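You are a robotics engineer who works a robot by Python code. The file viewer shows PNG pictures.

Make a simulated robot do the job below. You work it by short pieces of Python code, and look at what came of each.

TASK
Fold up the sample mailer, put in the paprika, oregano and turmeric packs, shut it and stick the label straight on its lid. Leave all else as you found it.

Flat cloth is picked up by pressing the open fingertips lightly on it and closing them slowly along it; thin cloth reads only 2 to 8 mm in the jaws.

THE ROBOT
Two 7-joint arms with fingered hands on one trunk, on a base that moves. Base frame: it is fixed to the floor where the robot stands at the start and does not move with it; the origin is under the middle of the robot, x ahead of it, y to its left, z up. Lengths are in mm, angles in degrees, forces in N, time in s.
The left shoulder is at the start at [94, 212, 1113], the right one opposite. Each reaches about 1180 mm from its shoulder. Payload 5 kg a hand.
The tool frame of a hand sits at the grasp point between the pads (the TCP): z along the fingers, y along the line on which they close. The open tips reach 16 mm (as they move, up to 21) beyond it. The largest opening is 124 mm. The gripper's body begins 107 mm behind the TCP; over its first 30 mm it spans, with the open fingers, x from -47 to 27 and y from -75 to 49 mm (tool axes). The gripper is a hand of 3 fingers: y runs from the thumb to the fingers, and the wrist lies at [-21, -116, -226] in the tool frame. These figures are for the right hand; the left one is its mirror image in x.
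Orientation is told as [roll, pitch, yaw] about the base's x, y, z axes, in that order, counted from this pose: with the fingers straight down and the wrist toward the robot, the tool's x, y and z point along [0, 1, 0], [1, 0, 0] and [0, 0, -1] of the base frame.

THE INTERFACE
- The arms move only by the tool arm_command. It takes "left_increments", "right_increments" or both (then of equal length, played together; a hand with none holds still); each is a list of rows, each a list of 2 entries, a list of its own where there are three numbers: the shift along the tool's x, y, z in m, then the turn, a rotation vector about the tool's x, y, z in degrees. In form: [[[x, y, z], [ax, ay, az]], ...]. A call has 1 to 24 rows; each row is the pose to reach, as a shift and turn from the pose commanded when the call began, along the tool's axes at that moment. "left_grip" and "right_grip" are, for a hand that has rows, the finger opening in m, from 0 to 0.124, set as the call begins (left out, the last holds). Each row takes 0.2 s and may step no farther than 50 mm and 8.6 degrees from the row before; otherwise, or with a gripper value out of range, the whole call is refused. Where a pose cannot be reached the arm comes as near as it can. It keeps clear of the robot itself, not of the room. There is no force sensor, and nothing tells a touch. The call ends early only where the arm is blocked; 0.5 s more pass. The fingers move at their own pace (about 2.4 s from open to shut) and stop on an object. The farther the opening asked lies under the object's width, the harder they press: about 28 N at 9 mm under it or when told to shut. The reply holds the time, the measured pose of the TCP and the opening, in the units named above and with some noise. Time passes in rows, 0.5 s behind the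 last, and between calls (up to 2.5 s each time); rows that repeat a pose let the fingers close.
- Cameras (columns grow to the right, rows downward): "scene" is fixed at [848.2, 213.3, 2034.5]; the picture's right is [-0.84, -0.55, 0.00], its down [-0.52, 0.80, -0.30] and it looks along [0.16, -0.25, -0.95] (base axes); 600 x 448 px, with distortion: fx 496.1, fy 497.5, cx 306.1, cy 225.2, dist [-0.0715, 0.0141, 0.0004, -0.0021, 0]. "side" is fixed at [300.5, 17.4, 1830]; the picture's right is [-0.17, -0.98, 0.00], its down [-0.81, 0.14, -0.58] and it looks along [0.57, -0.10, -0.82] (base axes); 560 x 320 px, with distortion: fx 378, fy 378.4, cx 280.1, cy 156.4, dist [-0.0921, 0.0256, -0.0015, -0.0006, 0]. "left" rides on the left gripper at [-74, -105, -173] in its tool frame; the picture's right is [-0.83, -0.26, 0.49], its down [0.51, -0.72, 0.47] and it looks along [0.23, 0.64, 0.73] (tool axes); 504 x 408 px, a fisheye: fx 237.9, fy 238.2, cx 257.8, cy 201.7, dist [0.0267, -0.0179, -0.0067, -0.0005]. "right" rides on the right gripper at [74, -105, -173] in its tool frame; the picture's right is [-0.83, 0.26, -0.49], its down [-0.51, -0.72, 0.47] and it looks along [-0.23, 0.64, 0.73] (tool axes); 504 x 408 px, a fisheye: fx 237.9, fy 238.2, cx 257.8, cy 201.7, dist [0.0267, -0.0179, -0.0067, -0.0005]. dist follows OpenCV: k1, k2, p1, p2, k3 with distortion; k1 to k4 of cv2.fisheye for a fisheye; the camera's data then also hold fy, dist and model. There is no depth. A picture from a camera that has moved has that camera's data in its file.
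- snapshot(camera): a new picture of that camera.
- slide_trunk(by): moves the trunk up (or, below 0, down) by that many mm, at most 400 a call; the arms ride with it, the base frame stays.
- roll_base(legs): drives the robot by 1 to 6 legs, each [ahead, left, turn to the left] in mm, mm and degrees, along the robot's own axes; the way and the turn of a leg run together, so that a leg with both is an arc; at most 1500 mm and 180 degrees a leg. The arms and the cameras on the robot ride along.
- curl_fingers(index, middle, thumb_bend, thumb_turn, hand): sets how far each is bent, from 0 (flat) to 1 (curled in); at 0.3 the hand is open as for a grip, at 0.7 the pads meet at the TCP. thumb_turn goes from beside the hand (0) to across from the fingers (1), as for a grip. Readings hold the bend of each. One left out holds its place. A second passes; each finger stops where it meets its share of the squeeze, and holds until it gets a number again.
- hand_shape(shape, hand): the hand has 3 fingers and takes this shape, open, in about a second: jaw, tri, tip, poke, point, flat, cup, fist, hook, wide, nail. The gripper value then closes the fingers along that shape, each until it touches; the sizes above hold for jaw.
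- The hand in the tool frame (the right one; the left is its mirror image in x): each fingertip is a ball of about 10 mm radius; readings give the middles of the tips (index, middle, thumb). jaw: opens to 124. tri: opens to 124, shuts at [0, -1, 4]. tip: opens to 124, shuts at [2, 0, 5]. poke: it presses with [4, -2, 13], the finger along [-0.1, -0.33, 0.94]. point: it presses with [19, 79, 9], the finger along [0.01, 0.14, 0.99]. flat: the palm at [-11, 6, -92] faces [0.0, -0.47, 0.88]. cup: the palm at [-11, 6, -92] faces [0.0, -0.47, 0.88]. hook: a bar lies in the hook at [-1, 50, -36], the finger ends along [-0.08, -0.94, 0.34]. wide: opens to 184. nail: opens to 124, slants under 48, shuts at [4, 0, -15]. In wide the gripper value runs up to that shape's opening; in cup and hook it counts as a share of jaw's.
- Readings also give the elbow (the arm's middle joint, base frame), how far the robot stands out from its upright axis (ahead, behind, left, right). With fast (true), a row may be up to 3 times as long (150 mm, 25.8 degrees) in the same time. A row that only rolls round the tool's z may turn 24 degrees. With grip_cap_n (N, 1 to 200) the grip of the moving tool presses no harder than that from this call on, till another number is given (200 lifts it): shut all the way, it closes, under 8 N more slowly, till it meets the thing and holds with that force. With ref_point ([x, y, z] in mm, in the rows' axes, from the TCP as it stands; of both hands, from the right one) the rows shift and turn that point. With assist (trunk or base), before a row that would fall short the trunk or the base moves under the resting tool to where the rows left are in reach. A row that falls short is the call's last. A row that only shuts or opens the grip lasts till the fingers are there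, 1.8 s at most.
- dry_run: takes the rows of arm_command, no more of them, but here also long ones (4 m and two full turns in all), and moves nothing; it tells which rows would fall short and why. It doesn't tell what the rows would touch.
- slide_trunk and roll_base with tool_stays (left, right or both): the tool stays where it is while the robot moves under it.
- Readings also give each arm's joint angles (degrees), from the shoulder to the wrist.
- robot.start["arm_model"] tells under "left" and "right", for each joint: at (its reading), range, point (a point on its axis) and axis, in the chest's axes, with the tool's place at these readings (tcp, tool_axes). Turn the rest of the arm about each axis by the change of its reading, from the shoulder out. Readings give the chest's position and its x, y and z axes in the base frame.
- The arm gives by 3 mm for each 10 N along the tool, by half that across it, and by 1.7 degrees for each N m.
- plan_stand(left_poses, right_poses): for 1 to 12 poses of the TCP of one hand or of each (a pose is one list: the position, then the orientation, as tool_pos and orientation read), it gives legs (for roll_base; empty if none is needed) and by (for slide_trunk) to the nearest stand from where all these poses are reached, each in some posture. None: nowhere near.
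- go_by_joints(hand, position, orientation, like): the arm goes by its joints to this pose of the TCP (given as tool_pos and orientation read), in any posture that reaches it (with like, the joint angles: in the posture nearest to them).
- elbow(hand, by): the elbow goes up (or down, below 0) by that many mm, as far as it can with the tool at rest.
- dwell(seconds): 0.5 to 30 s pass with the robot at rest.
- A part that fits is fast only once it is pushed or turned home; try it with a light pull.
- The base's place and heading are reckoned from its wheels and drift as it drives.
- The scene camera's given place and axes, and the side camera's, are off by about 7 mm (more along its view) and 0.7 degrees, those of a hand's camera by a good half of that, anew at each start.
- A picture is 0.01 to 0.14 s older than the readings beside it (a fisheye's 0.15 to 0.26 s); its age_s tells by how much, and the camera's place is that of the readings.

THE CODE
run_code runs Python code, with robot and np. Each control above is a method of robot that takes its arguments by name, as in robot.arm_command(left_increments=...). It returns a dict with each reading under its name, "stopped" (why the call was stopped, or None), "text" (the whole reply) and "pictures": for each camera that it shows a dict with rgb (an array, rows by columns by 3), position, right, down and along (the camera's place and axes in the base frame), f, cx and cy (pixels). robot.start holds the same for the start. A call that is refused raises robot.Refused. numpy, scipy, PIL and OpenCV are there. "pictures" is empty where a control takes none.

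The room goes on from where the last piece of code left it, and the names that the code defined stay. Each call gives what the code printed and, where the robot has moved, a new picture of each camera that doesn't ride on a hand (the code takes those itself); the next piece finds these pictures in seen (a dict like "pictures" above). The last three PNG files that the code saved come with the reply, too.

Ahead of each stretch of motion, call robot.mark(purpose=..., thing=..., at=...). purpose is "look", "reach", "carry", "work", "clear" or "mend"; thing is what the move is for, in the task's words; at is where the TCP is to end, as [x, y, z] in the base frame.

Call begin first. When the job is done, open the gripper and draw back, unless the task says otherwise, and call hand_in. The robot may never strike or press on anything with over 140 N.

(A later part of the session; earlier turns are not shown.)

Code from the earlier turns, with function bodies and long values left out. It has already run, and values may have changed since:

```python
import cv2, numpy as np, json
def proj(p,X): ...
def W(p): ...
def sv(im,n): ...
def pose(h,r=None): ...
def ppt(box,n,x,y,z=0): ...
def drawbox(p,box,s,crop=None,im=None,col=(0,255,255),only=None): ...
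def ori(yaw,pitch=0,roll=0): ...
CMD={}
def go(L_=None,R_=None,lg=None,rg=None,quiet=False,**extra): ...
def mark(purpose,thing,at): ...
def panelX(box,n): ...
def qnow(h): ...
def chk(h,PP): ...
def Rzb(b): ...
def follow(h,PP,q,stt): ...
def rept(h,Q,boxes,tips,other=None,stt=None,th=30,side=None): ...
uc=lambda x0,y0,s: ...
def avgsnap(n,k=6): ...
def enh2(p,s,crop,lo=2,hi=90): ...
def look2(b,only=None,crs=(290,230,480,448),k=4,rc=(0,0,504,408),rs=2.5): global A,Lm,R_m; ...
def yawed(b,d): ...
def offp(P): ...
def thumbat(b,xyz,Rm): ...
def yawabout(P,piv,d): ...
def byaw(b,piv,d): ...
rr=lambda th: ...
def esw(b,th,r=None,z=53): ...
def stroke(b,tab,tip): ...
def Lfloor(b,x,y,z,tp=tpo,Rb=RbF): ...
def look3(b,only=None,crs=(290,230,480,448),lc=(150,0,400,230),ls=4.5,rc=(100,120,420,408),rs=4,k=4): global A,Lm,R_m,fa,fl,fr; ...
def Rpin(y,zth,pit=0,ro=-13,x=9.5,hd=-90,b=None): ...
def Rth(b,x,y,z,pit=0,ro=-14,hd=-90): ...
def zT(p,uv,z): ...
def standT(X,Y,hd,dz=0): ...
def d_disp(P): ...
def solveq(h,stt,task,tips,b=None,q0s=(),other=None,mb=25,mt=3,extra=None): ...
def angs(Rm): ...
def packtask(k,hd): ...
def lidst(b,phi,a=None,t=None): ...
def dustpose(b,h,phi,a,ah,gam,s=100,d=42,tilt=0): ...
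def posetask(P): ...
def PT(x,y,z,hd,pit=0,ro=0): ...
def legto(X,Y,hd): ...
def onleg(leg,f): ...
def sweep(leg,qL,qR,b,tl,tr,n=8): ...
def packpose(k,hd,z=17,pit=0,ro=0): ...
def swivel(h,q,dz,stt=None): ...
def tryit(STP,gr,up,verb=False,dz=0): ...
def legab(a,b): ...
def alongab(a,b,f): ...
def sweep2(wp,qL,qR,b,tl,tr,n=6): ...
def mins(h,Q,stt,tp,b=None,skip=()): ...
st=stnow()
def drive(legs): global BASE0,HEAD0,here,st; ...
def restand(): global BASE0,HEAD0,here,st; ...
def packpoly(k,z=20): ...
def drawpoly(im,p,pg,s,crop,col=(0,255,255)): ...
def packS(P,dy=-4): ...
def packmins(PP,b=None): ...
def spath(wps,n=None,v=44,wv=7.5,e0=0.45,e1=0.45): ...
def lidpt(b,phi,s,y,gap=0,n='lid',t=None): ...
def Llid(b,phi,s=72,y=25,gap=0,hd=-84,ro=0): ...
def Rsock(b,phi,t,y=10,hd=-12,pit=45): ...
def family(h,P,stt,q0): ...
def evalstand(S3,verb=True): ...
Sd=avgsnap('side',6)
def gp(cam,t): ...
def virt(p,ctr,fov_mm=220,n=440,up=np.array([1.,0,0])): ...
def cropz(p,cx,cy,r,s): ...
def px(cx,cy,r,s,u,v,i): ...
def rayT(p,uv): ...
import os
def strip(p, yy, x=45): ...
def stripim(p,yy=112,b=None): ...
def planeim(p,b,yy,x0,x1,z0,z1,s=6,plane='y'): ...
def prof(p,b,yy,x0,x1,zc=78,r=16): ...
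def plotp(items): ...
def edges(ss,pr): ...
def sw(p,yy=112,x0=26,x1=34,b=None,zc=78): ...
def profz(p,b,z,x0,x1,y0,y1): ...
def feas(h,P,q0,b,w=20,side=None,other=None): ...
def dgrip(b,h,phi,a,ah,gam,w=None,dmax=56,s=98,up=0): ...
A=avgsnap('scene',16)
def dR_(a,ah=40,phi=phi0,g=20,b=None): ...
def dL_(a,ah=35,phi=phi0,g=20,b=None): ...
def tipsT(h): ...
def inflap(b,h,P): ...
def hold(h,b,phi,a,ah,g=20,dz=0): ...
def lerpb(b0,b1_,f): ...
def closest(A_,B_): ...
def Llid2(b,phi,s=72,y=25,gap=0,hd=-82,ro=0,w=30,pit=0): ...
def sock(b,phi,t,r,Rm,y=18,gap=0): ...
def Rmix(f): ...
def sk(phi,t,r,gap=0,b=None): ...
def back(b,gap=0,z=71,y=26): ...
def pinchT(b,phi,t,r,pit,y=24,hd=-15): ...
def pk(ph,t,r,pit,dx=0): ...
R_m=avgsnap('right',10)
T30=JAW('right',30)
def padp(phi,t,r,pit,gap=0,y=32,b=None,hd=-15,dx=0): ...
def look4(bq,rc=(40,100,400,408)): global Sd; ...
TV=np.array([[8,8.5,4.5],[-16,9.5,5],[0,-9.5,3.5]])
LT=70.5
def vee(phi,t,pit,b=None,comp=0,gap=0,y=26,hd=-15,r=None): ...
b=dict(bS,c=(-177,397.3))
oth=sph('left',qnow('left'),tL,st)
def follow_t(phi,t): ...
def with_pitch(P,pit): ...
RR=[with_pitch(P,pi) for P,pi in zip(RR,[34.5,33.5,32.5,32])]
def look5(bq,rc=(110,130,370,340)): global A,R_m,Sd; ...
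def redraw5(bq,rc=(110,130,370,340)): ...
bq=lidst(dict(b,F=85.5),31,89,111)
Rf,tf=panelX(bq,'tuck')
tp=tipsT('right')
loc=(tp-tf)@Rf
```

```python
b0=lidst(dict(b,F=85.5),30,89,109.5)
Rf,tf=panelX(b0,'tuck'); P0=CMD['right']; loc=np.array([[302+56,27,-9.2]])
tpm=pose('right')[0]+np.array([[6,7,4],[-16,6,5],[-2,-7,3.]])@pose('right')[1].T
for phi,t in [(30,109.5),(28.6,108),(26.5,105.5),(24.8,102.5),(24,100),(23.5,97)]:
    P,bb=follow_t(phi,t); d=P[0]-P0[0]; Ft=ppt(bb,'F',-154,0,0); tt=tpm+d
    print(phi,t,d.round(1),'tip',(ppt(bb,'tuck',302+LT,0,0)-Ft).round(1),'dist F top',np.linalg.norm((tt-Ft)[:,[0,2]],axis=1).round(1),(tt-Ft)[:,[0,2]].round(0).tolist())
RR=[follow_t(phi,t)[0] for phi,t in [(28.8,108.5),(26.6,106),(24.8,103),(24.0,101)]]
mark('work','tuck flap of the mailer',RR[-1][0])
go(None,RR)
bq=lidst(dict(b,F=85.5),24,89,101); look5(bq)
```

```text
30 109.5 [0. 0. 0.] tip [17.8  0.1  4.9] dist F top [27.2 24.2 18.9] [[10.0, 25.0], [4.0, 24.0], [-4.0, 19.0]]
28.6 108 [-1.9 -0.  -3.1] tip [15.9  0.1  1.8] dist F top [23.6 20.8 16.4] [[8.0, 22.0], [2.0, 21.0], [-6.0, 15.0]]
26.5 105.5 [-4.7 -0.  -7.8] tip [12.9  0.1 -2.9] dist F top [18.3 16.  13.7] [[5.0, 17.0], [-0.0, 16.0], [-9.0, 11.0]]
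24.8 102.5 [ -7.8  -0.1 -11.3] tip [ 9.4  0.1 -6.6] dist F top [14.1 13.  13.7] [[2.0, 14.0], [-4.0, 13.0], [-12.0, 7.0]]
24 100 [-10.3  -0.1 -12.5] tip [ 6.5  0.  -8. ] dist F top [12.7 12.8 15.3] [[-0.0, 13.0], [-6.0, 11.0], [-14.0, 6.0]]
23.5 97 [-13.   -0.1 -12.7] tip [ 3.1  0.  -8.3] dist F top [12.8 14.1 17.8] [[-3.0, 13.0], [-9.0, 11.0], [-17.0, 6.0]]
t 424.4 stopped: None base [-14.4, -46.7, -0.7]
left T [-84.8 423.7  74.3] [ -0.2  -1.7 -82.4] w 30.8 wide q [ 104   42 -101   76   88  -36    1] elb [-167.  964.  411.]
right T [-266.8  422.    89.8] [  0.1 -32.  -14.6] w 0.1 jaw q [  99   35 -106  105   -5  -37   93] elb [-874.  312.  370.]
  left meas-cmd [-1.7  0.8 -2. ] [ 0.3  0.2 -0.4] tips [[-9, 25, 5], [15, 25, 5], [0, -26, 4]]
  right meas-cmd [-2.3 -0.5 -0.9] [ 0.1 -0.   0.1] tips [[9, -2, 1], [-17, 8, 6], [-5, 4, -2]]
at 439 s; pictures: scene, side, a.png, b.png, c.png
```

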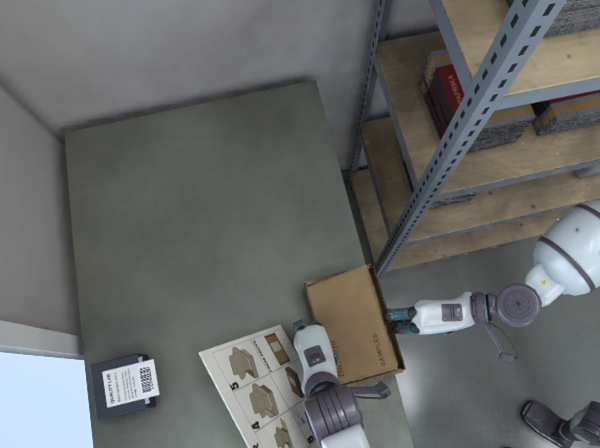

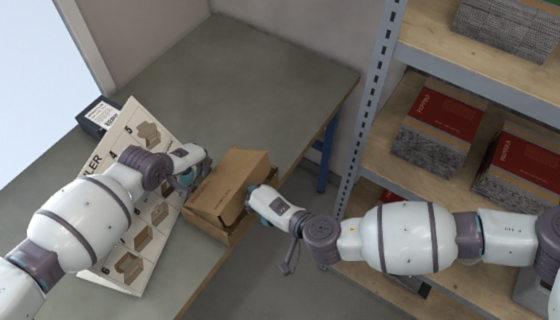

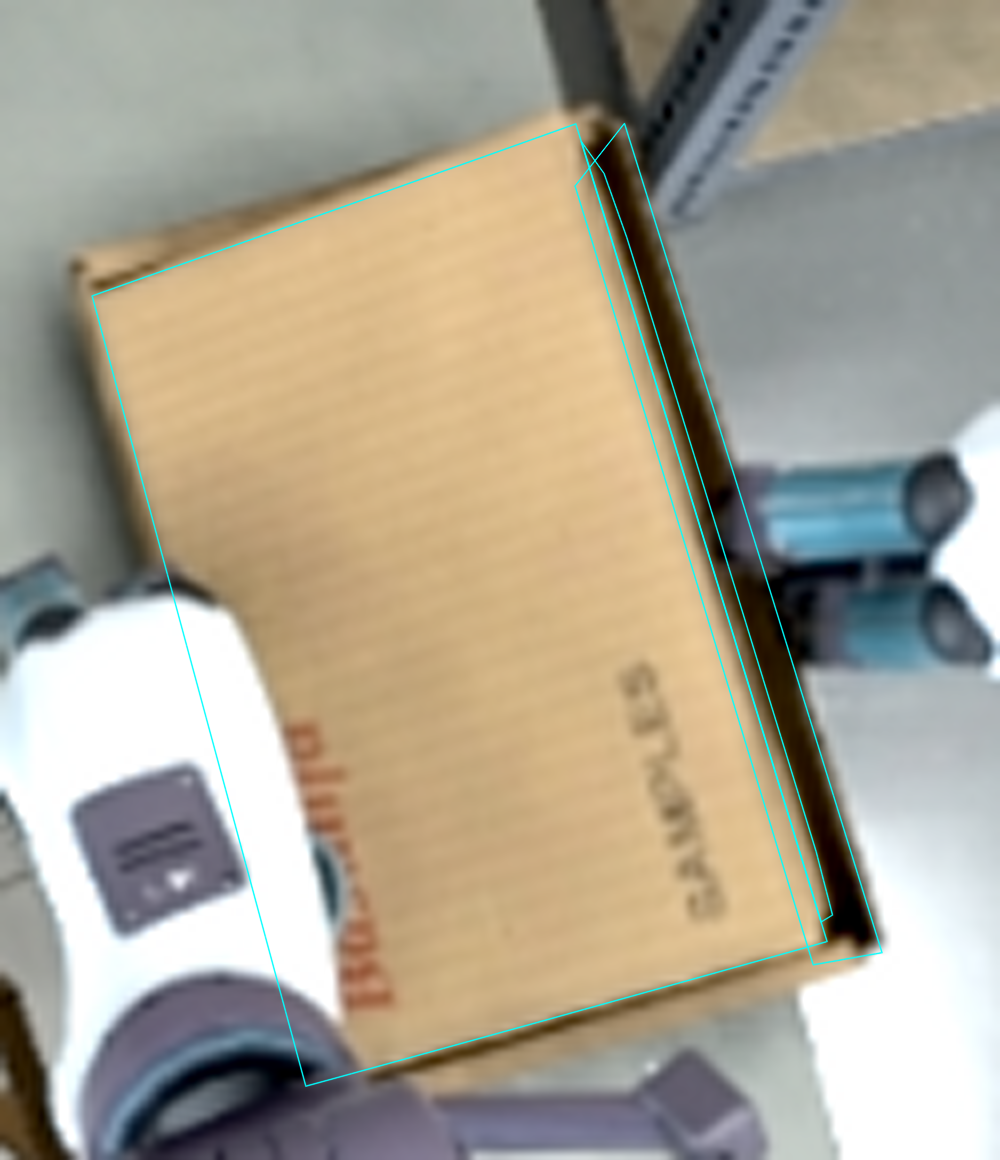

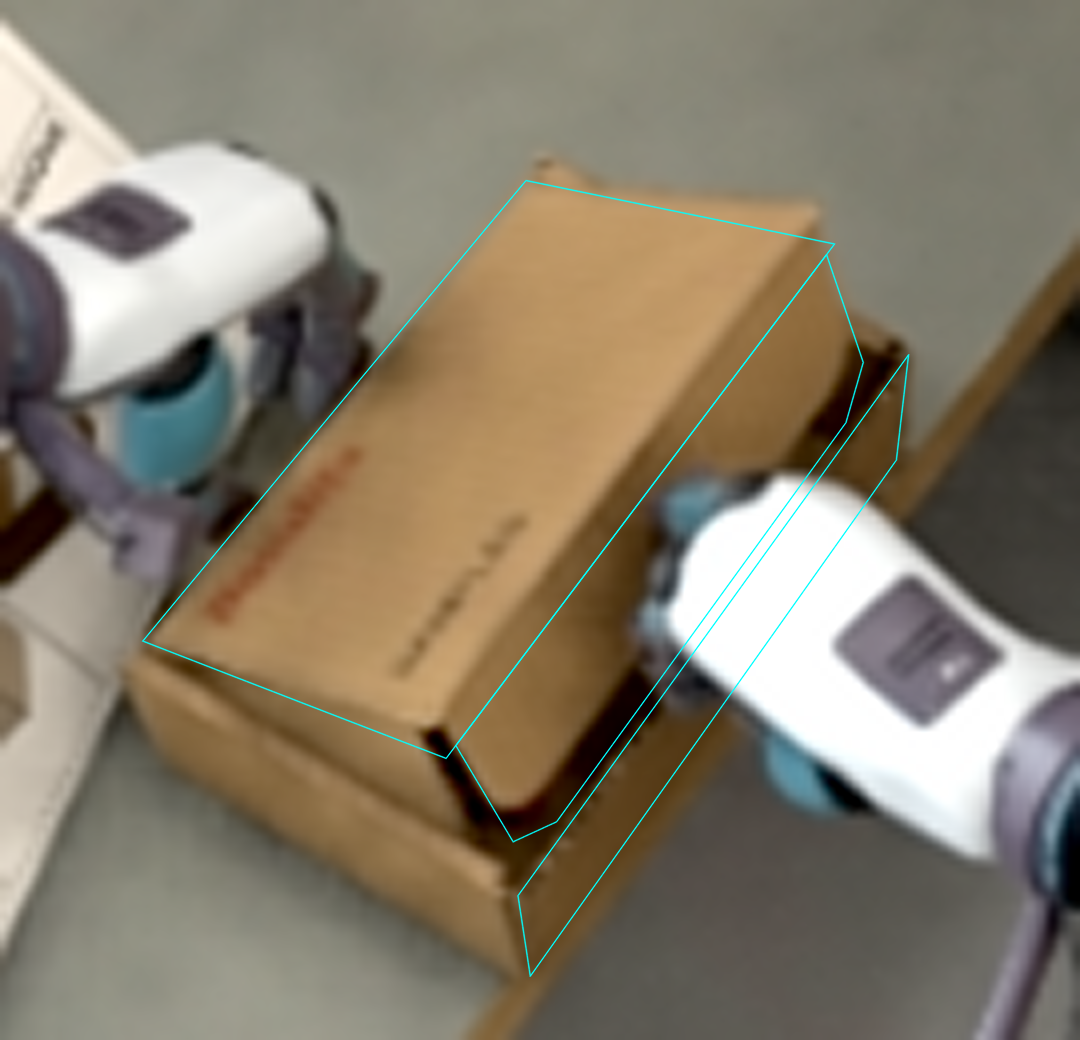

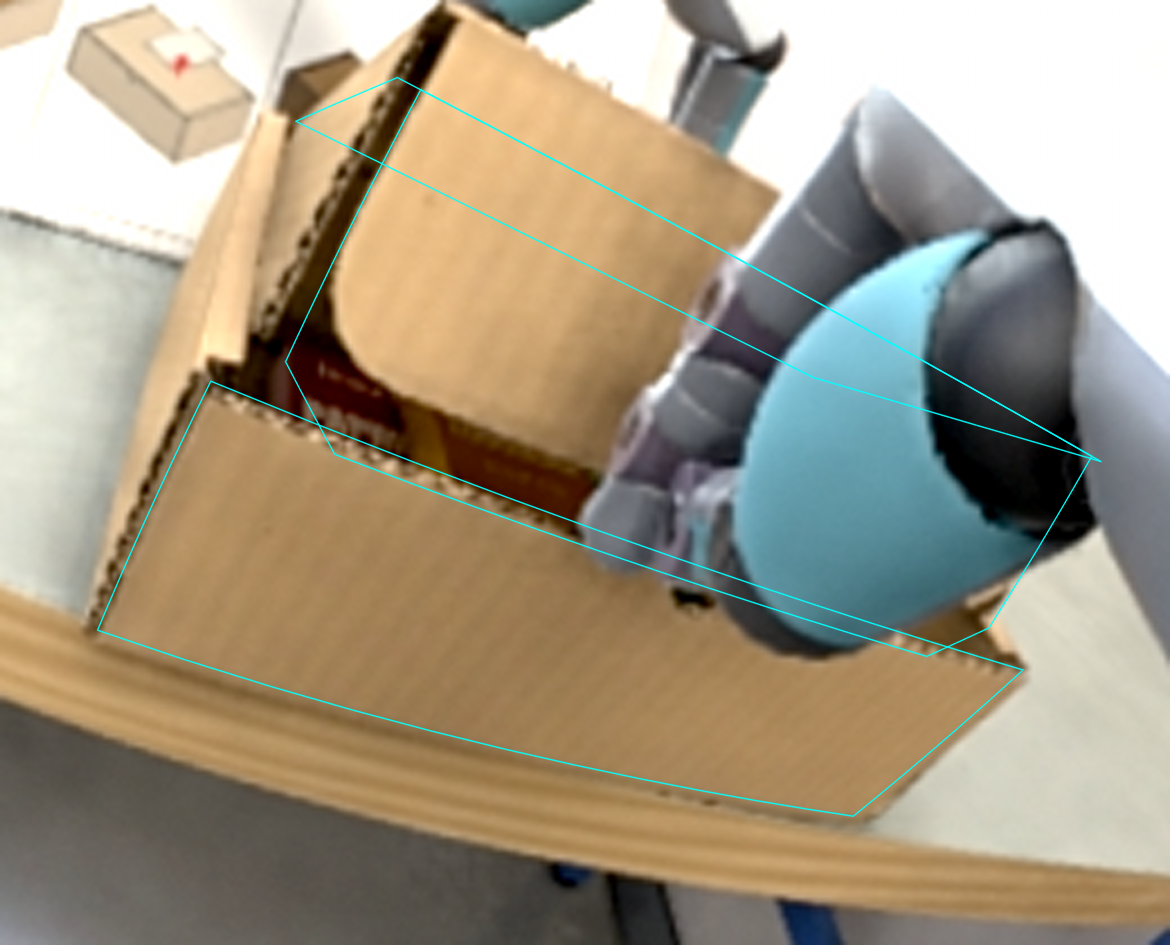

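```python
R_m=avgsnap('right',6); Sd=avgsnap('side',8); A=avgsnap('scene',6)
bq=lidst(dict(b,F=85.5),29.3,89,106); redraw5(bq,(110,110,370,320))
p,Rm=pose('right'); f_=uc(110,130,4.5)
for uv in [(580,525),(590,495),(612,440),(640,395),(690,315),(735,245),(800,160),(860,105),(600,565),(630,575)]:
    o,d=rayT(R_m,f_(*uv)); ot=(o-p)@Rm; dt=d@Rm; k=(9-ot[0])/dt[0]; q=ot+k*dt; print(uv,q.round(0),(o+k*d).round(0))
print(ppt(bq,'tuck',302+LT,0,0)-ppt(bq,'F',-154,0,0), [ppt(bq,'tuck',302+r,30,-1.5).round(0) for r in (0,20,40,60,70)])
```

```text
(580, 525) [ 9.  4. 23.] [-249.  427.   72.]
(590, 495) [ 9. 12. 24.] [-242.  425.   76.]
(612, 440) [ 9. 28. 23.] [-230.  422.   85.]
(640, 395) [ 9. 36. 14.] [-228.  421.   97.]
(690, 315) [ 9. 52. -2.] [-223.  420.  119.]
(735, 245) [  9.  65. -16.] [-220.  419.  138.]
(800, 160) [  9.  75. -39.] [-223.  420.  163.]
(860, 105) [  9.  73. -62.] [-237.  423.  181.]
(600, 565) [  9. -14.   1.] [-275.  434.   81.]
(630, 575) [  9. -22. -17.] [-291.  438.   92.]
[13.51539108  0.09435676  4.0569703 ] [array([-231.,  427.,  152.]), array([-236.,  427.,  132.]), array([-240.,  427.,  113.]), array([-245.,  427.,   93.]), array([-247.,  427.,   84.])]
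at 451 s; pictures: a.png, b.png, c.png
```

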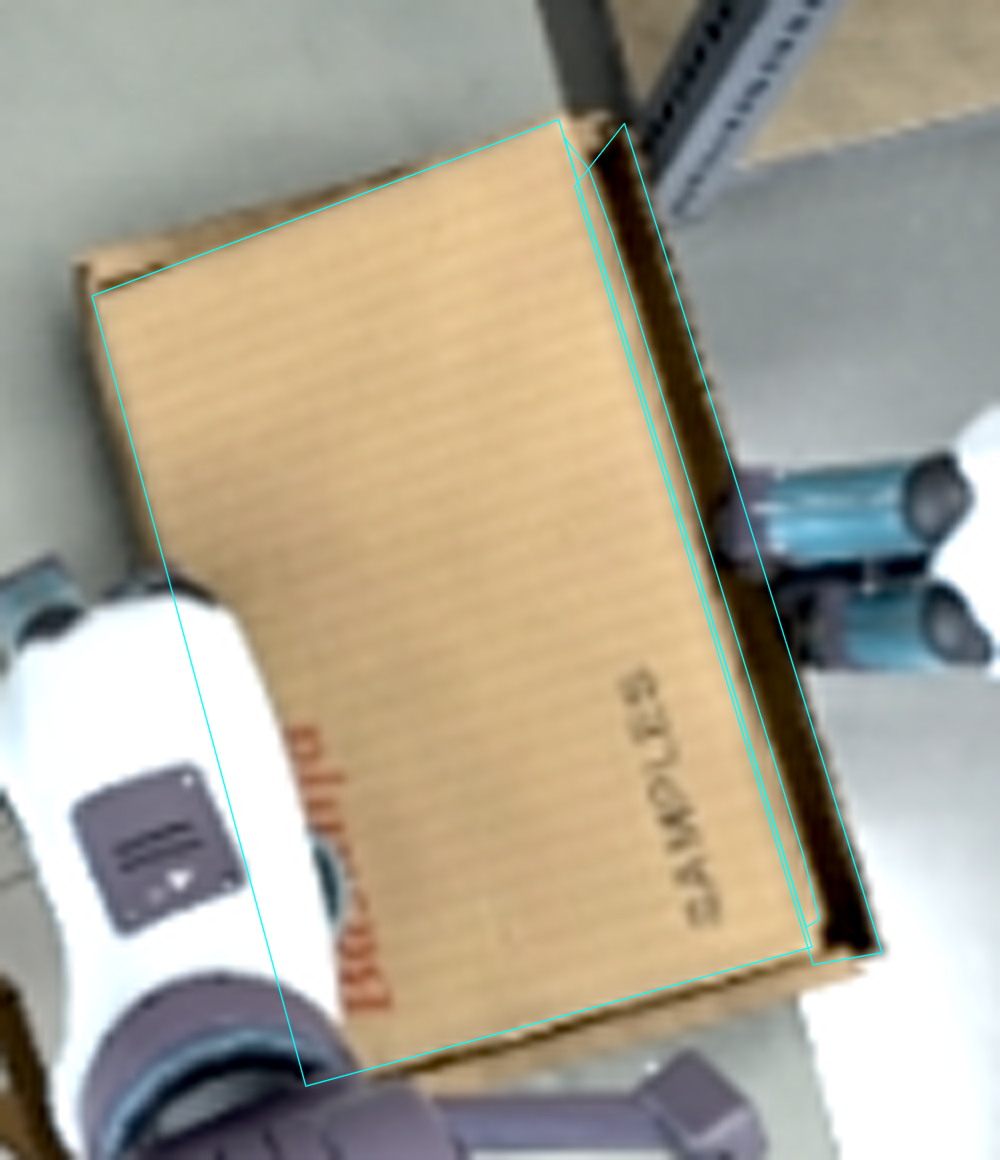

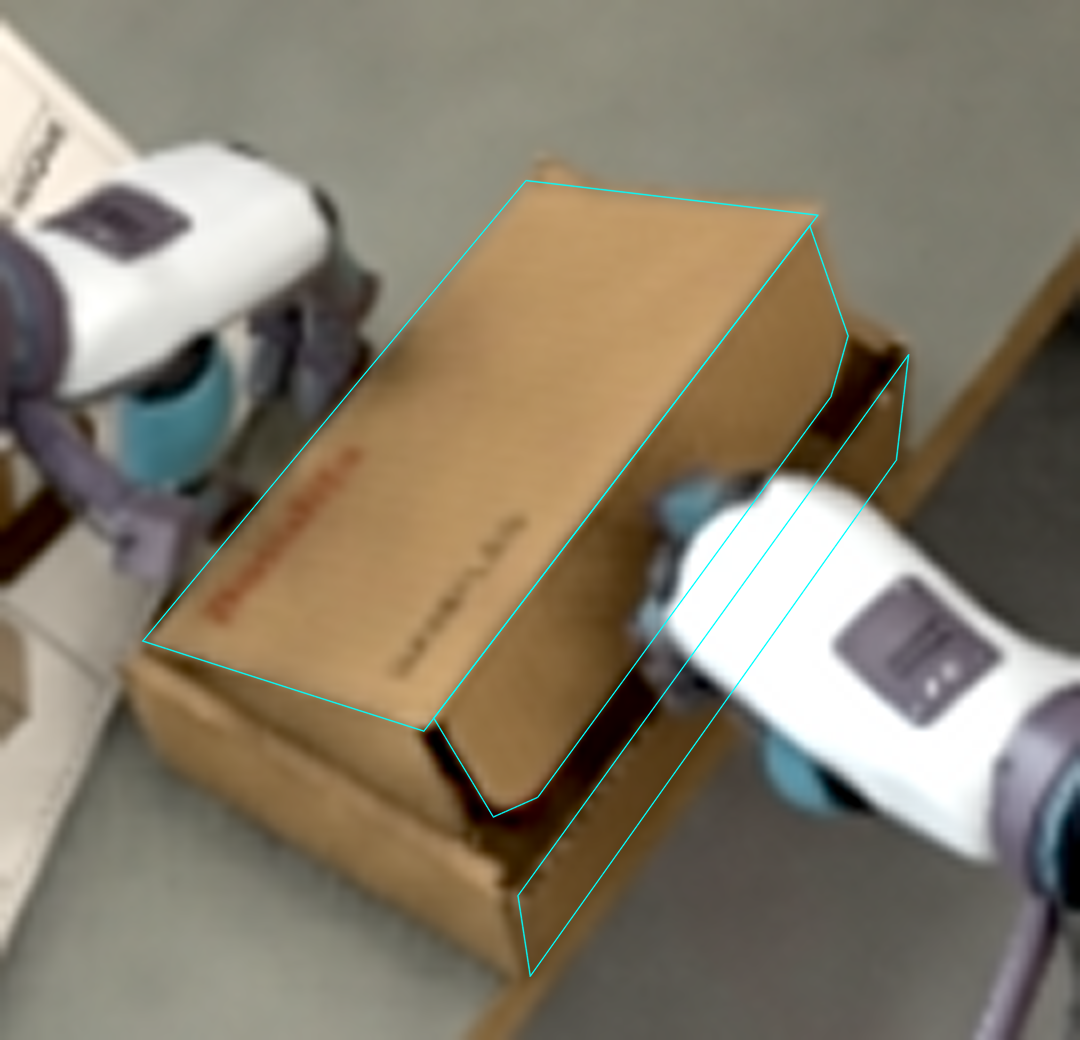

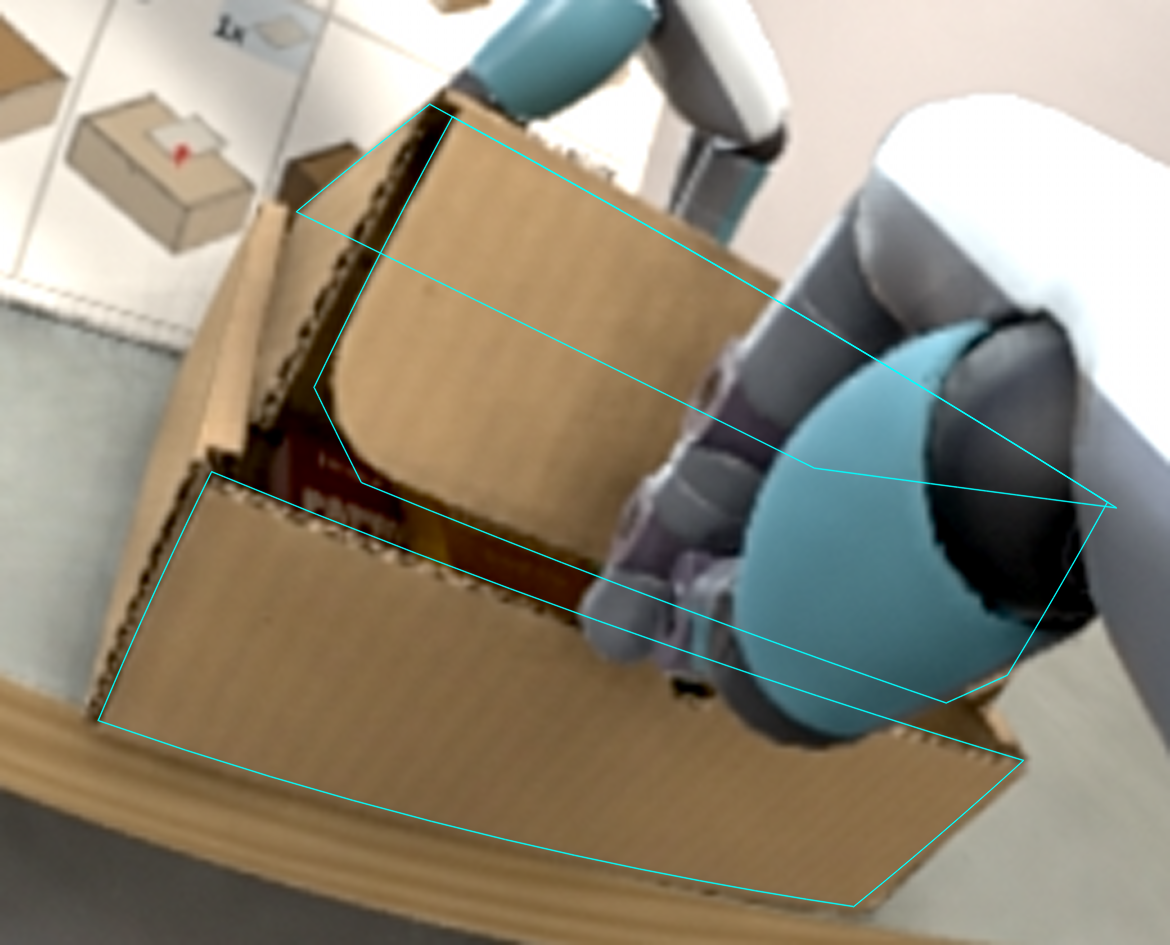

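```python
for uv in [(630,428),(708,295),(625,525)]:
    o,d=rayT(R_m,f_(*uv)); ot=(o-p)@Rm; dt=d@Rm
    for xx in (9,17,20,23):
        k=(xx-ot[0])/dt[0]; q=ot+k*dt; print(uv,q.round(0),(o+k*d).round(0))
for n in 'abc':
    if os.path.exists(n+'.png'): os.remove(n+'.png')
sv(enh2(R_m,10,(220,160,320,275),1,90),'a.png')
sv(enh2(A,14,(365,290,435,350),1,97),'b.png')
Lm=avgsnap('left',4); sv(enh2(Lm,2.4,(0,0,504,408),1,97),'c.png')
```

```text
(630, 428) [ 9. 26. 13.] [-237.  423.   93.]
(630, 428) [ 17.   9. -13.] [-262.  438.  105.]
(630, 428) [ 20.   2. -22.] [-271.  444.  110.]
(630, 428) [ 23.  -4. -31.] [-281.  449.  114.]
(708, 295) [ 9. 53. -9.] [-226.  421.  126.]
(708, 295) [ 17.  32. -32.] [-252.  436.  134.]
(708, 295) [ 20.  24. -40.] [-262.  441.  137.]
(708, 295) [ 23.  17. -48.] [-272.  447.  140.]
(625, 525) [ 9. -7. -5.] [-273.  433.   91.]
(625, 525) [ 17. -20. -28.] [-294.  446.  103.]
(625, 525) [ 20. -25. -37.] [-301.  452.  108.]
(625, 525) [ 23. -30. -45.] [-309.  457.  112.]
at 455 s; pictures: a.png, b.png, c.png
```

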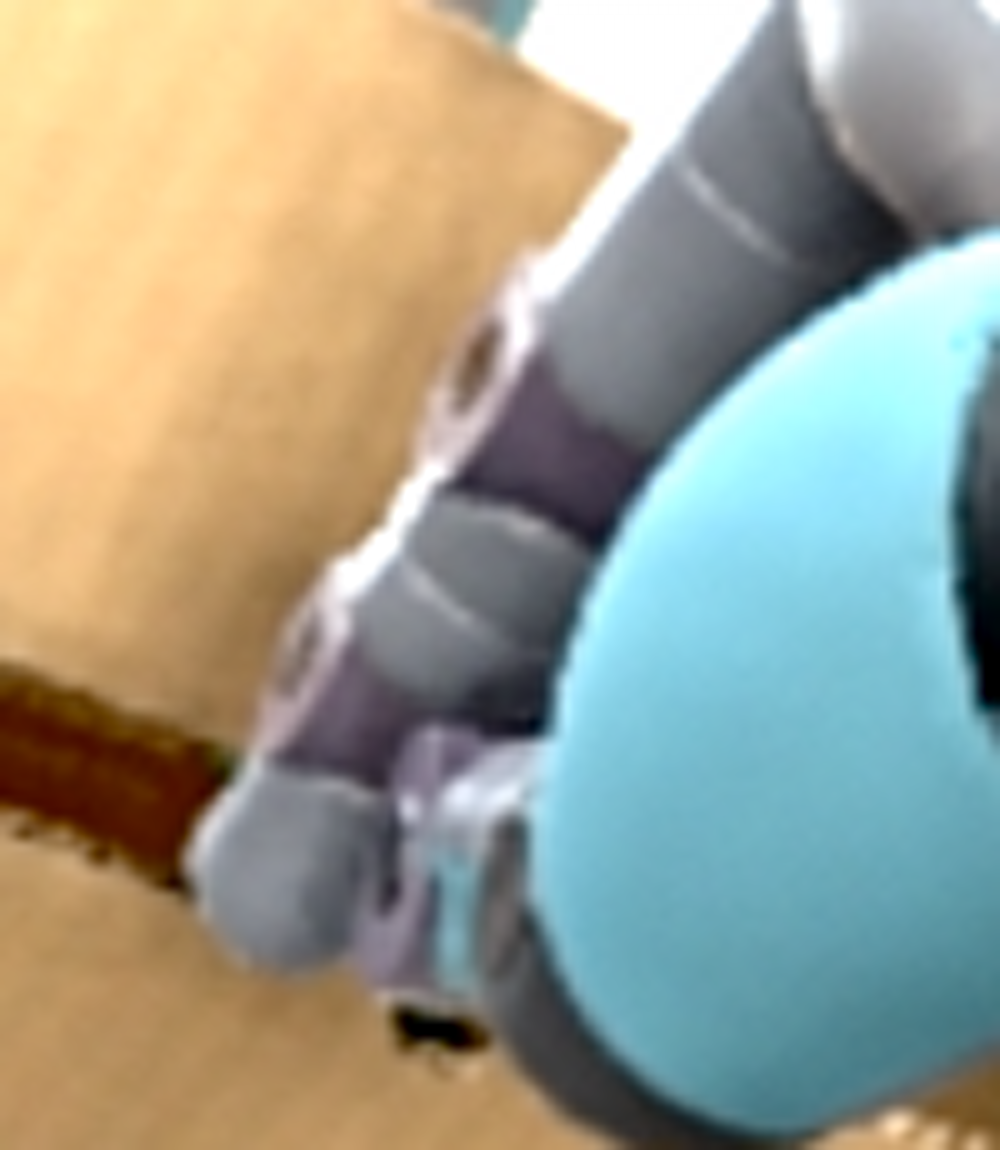

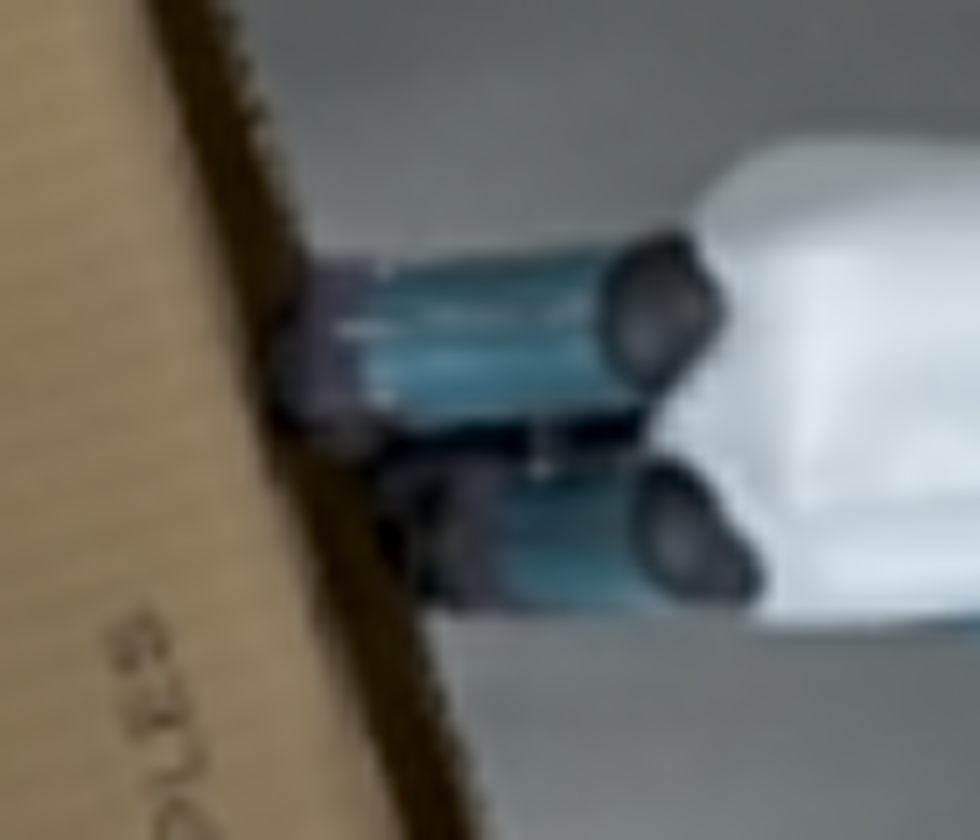

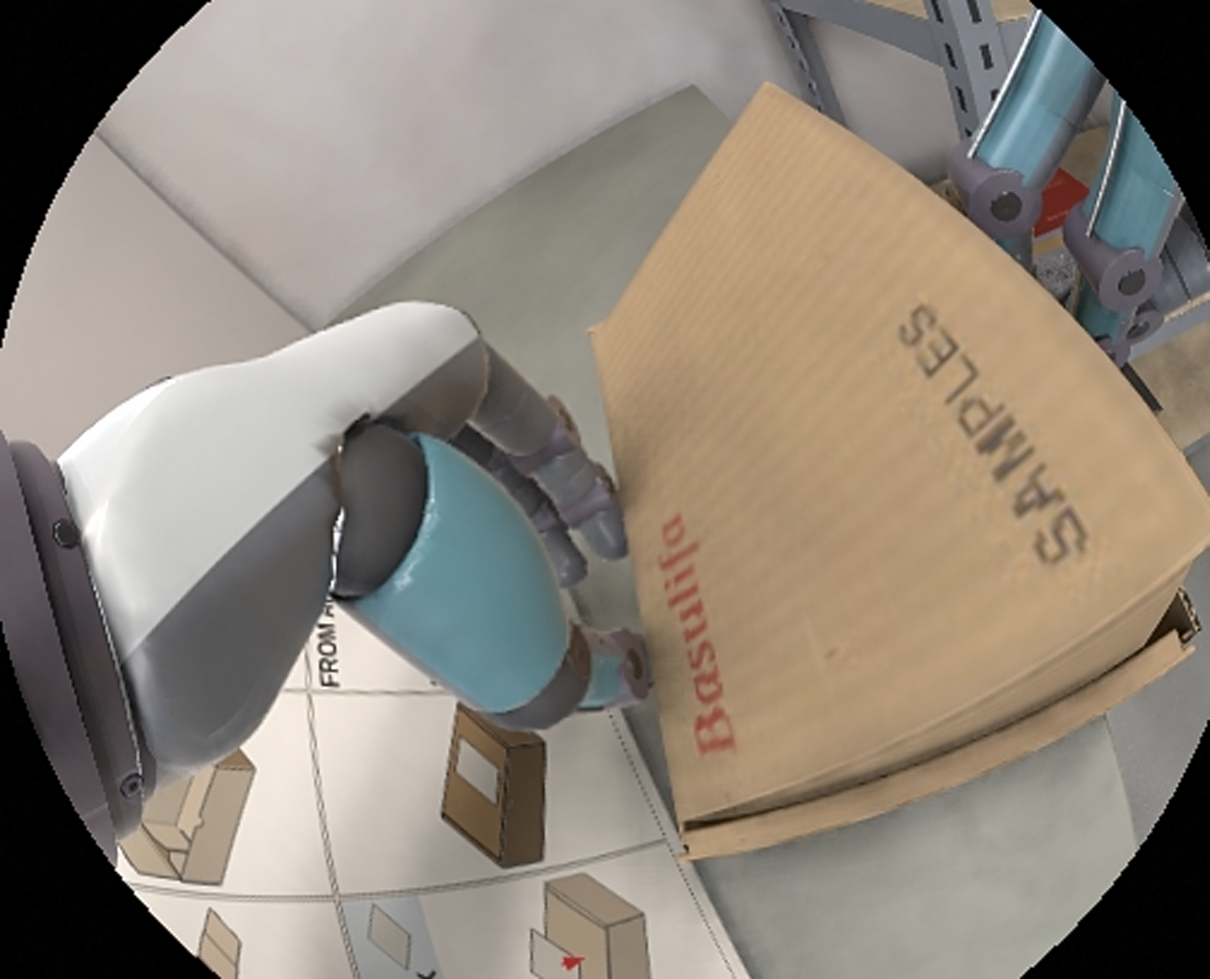

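```python
fl_=uc(0,0,2.4)
Rf,tf=panelX(bq,'tuck')
for nm,uv,xx in [('mid PIP',(1005,205),-7),('idx PIP',(1130,281),19),('idx DIP',(1140,327),19)]:
    o,d=rayT(Lm,fl_(*uv)); ot=(o-p)@Rm; dt=d@Rm; k=(xx-ot[0])/dt[0]; q=ot+k*dt; print(nm,q.round(0),(o+k*d).round(0),((o+k*d-tf)@Rf-[302,0,0]).round(1))
im=enh2(Lm,8,(380,10,504,180),1,97); drawbox(Lm,bq,8,(380,10,504,180),im=im,only=['lid','tuck','F'])
for tp_ in tipsT('right'):
    uv=(proj(Lm,W(tp_))[0]-[380,10]+.5)*8; cv2.circle(im,tuple(uv.astype(int)),6,(255,0,0),2)
for n in 'abc':
    if os.path.exists(n+'.png'): os.remove(n+'.png')
sv(im,'a.png')
```

```text
mid PIP [ -7.  49. -37.] [-247.  410.  147.] [  8.6  12.8 -16.3]
idx PIP [ 19.  22. -42.] [-266.  441.  137.] [ 22.6  44.6 -31.6]
idx DIP [ 19.   7. -30.] [-272.  443.  119.] [ 41.1  46.2 -33.3]
at 455 s; pictures: a.png
```

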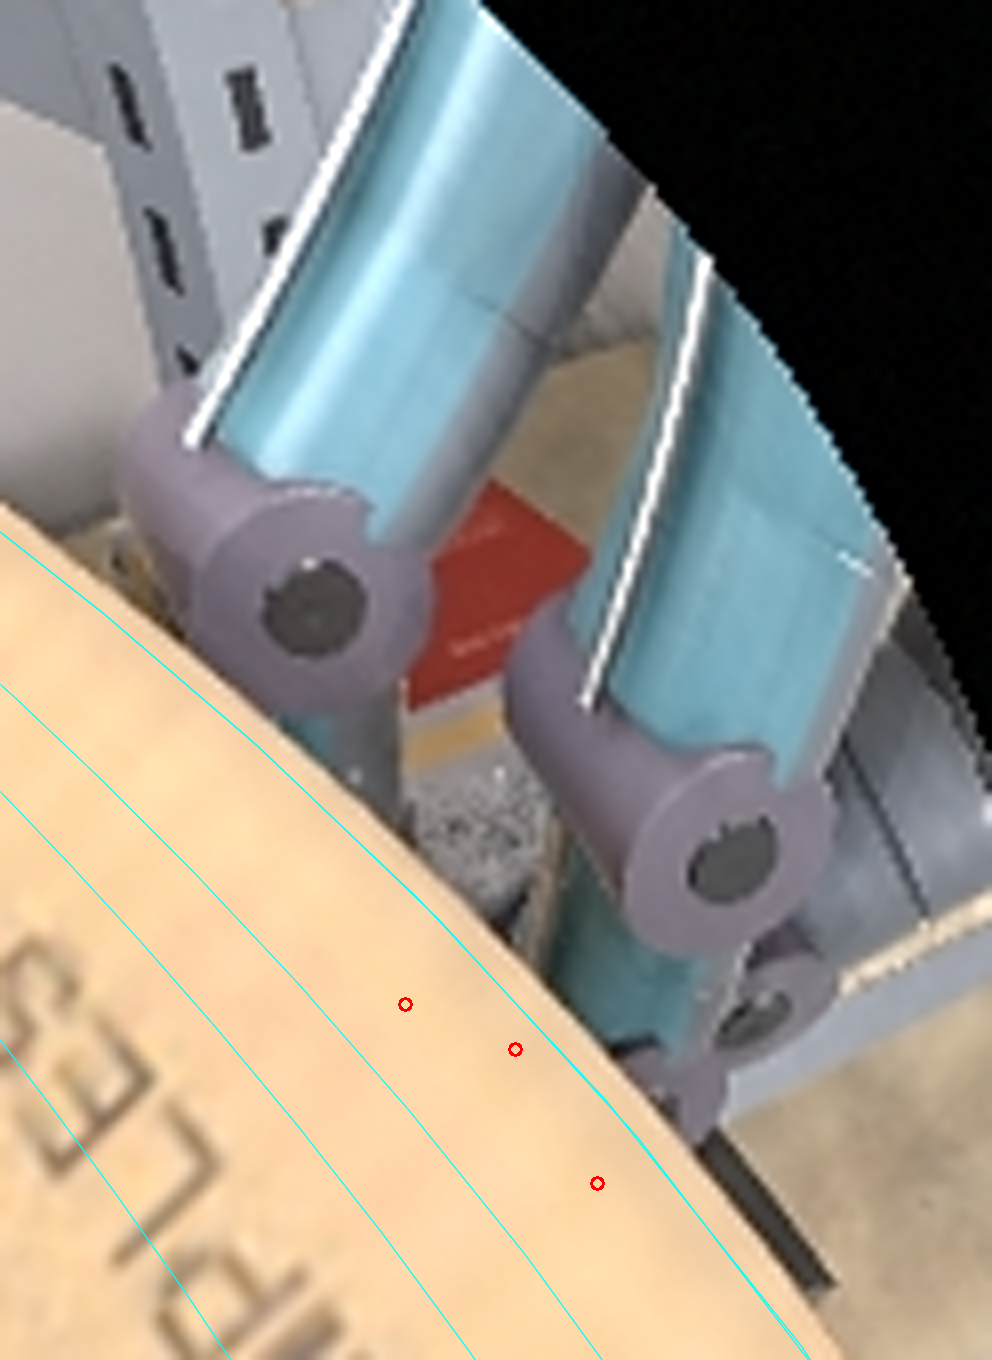

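```python
b=dict(b,F=85.5)
G,bb=padp(32,70,44,55,b=b); P0=CMD['right']; print(P0[0],G[0])
pits=[36,43,50,55,55]; fx=[.42,.78,.95,1,1]; fz=[.05,.3,.7,.95,1]
RR=[(P0[0]+(G[0]-P0[0])*[a,a,c],Rzb(b)@ori(-15,pi,0)) for pi,a,c in zip(pits,fx,fz)]
print(chk('right',RR)); Q,e=follow('right',RR,qnow('right'),st); print(e)
rept('right',Q,[lidst(b,30,89,t) for t in (100,88,78,72,70)],[TV+(T30-TV)*k for k in (.3,.65,1,1,1)],other=oth,th=12)
```

```text
[-264.50583086  422.47980655   90.69397671] [-285.27137059  426.31288802  121.31293815]
(13, np.float64(7.0))
0.06839910631888119
0 [-96, 27, 92] [95, 37, -103, 107, -12, -38, 96] shelf:39 | F:7#13 tuck:-3#13
1 [-104, 29, 100] [89, 39, -98, 108, -25, -38, 101]  | tuck:-6#13
2 [-107, 30, 112] [83, 40, -93, 108, -38, -38, 106]  | tuck:-2#13
3 [-108, 30, 120] [79, 40, -90, 108, -47, -38, 111]  | tuck:2#13
4 [-108, 30, 121] [79, 40, -90, 108, -47, -38, 111]  | tuck:2#13
at 455 s; pictures: none, as the robot has not moved
```

```python
mark('mend','tuck flap of the mailer',RR[-1][0])
go(None,RR,rg=30)
bq=lidst(b,32,89,70); look5(bq,(80,110,400,360))
```

```text
t 457.1 stopped: None base [-14.3, -46.7, -0.7]
left T [-85.3 423.5  74.2] [ -0.2  -1.7 -82.5] w 30.5 wide q [ 104   42 -101   76   89  -36    1] elb [-167.  964.  411.]
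right T [-286.7  425.9  118.6] [ -0.4 -54.9 -14.3] w 31.8 jaw q [ 79  41 -90 108 -47 -38 111] elb [-947.  339.  260.]
  left meas-cmd [-2.2  0.6 -2.1] [ 0.3  0.2 -0.5] tips [[-9, 25, 5], [15, 25, 5], [0, -26, 4]]
  right meas-cmd [-1.4 -0.4 -2.7] [-0.2  0.2  0. ] tips [[9, 24, 4], [-16, 25, 5], [0, -26, 4]]
at 457 s; pictures: scene, side, a.png, b.png, c.png
```

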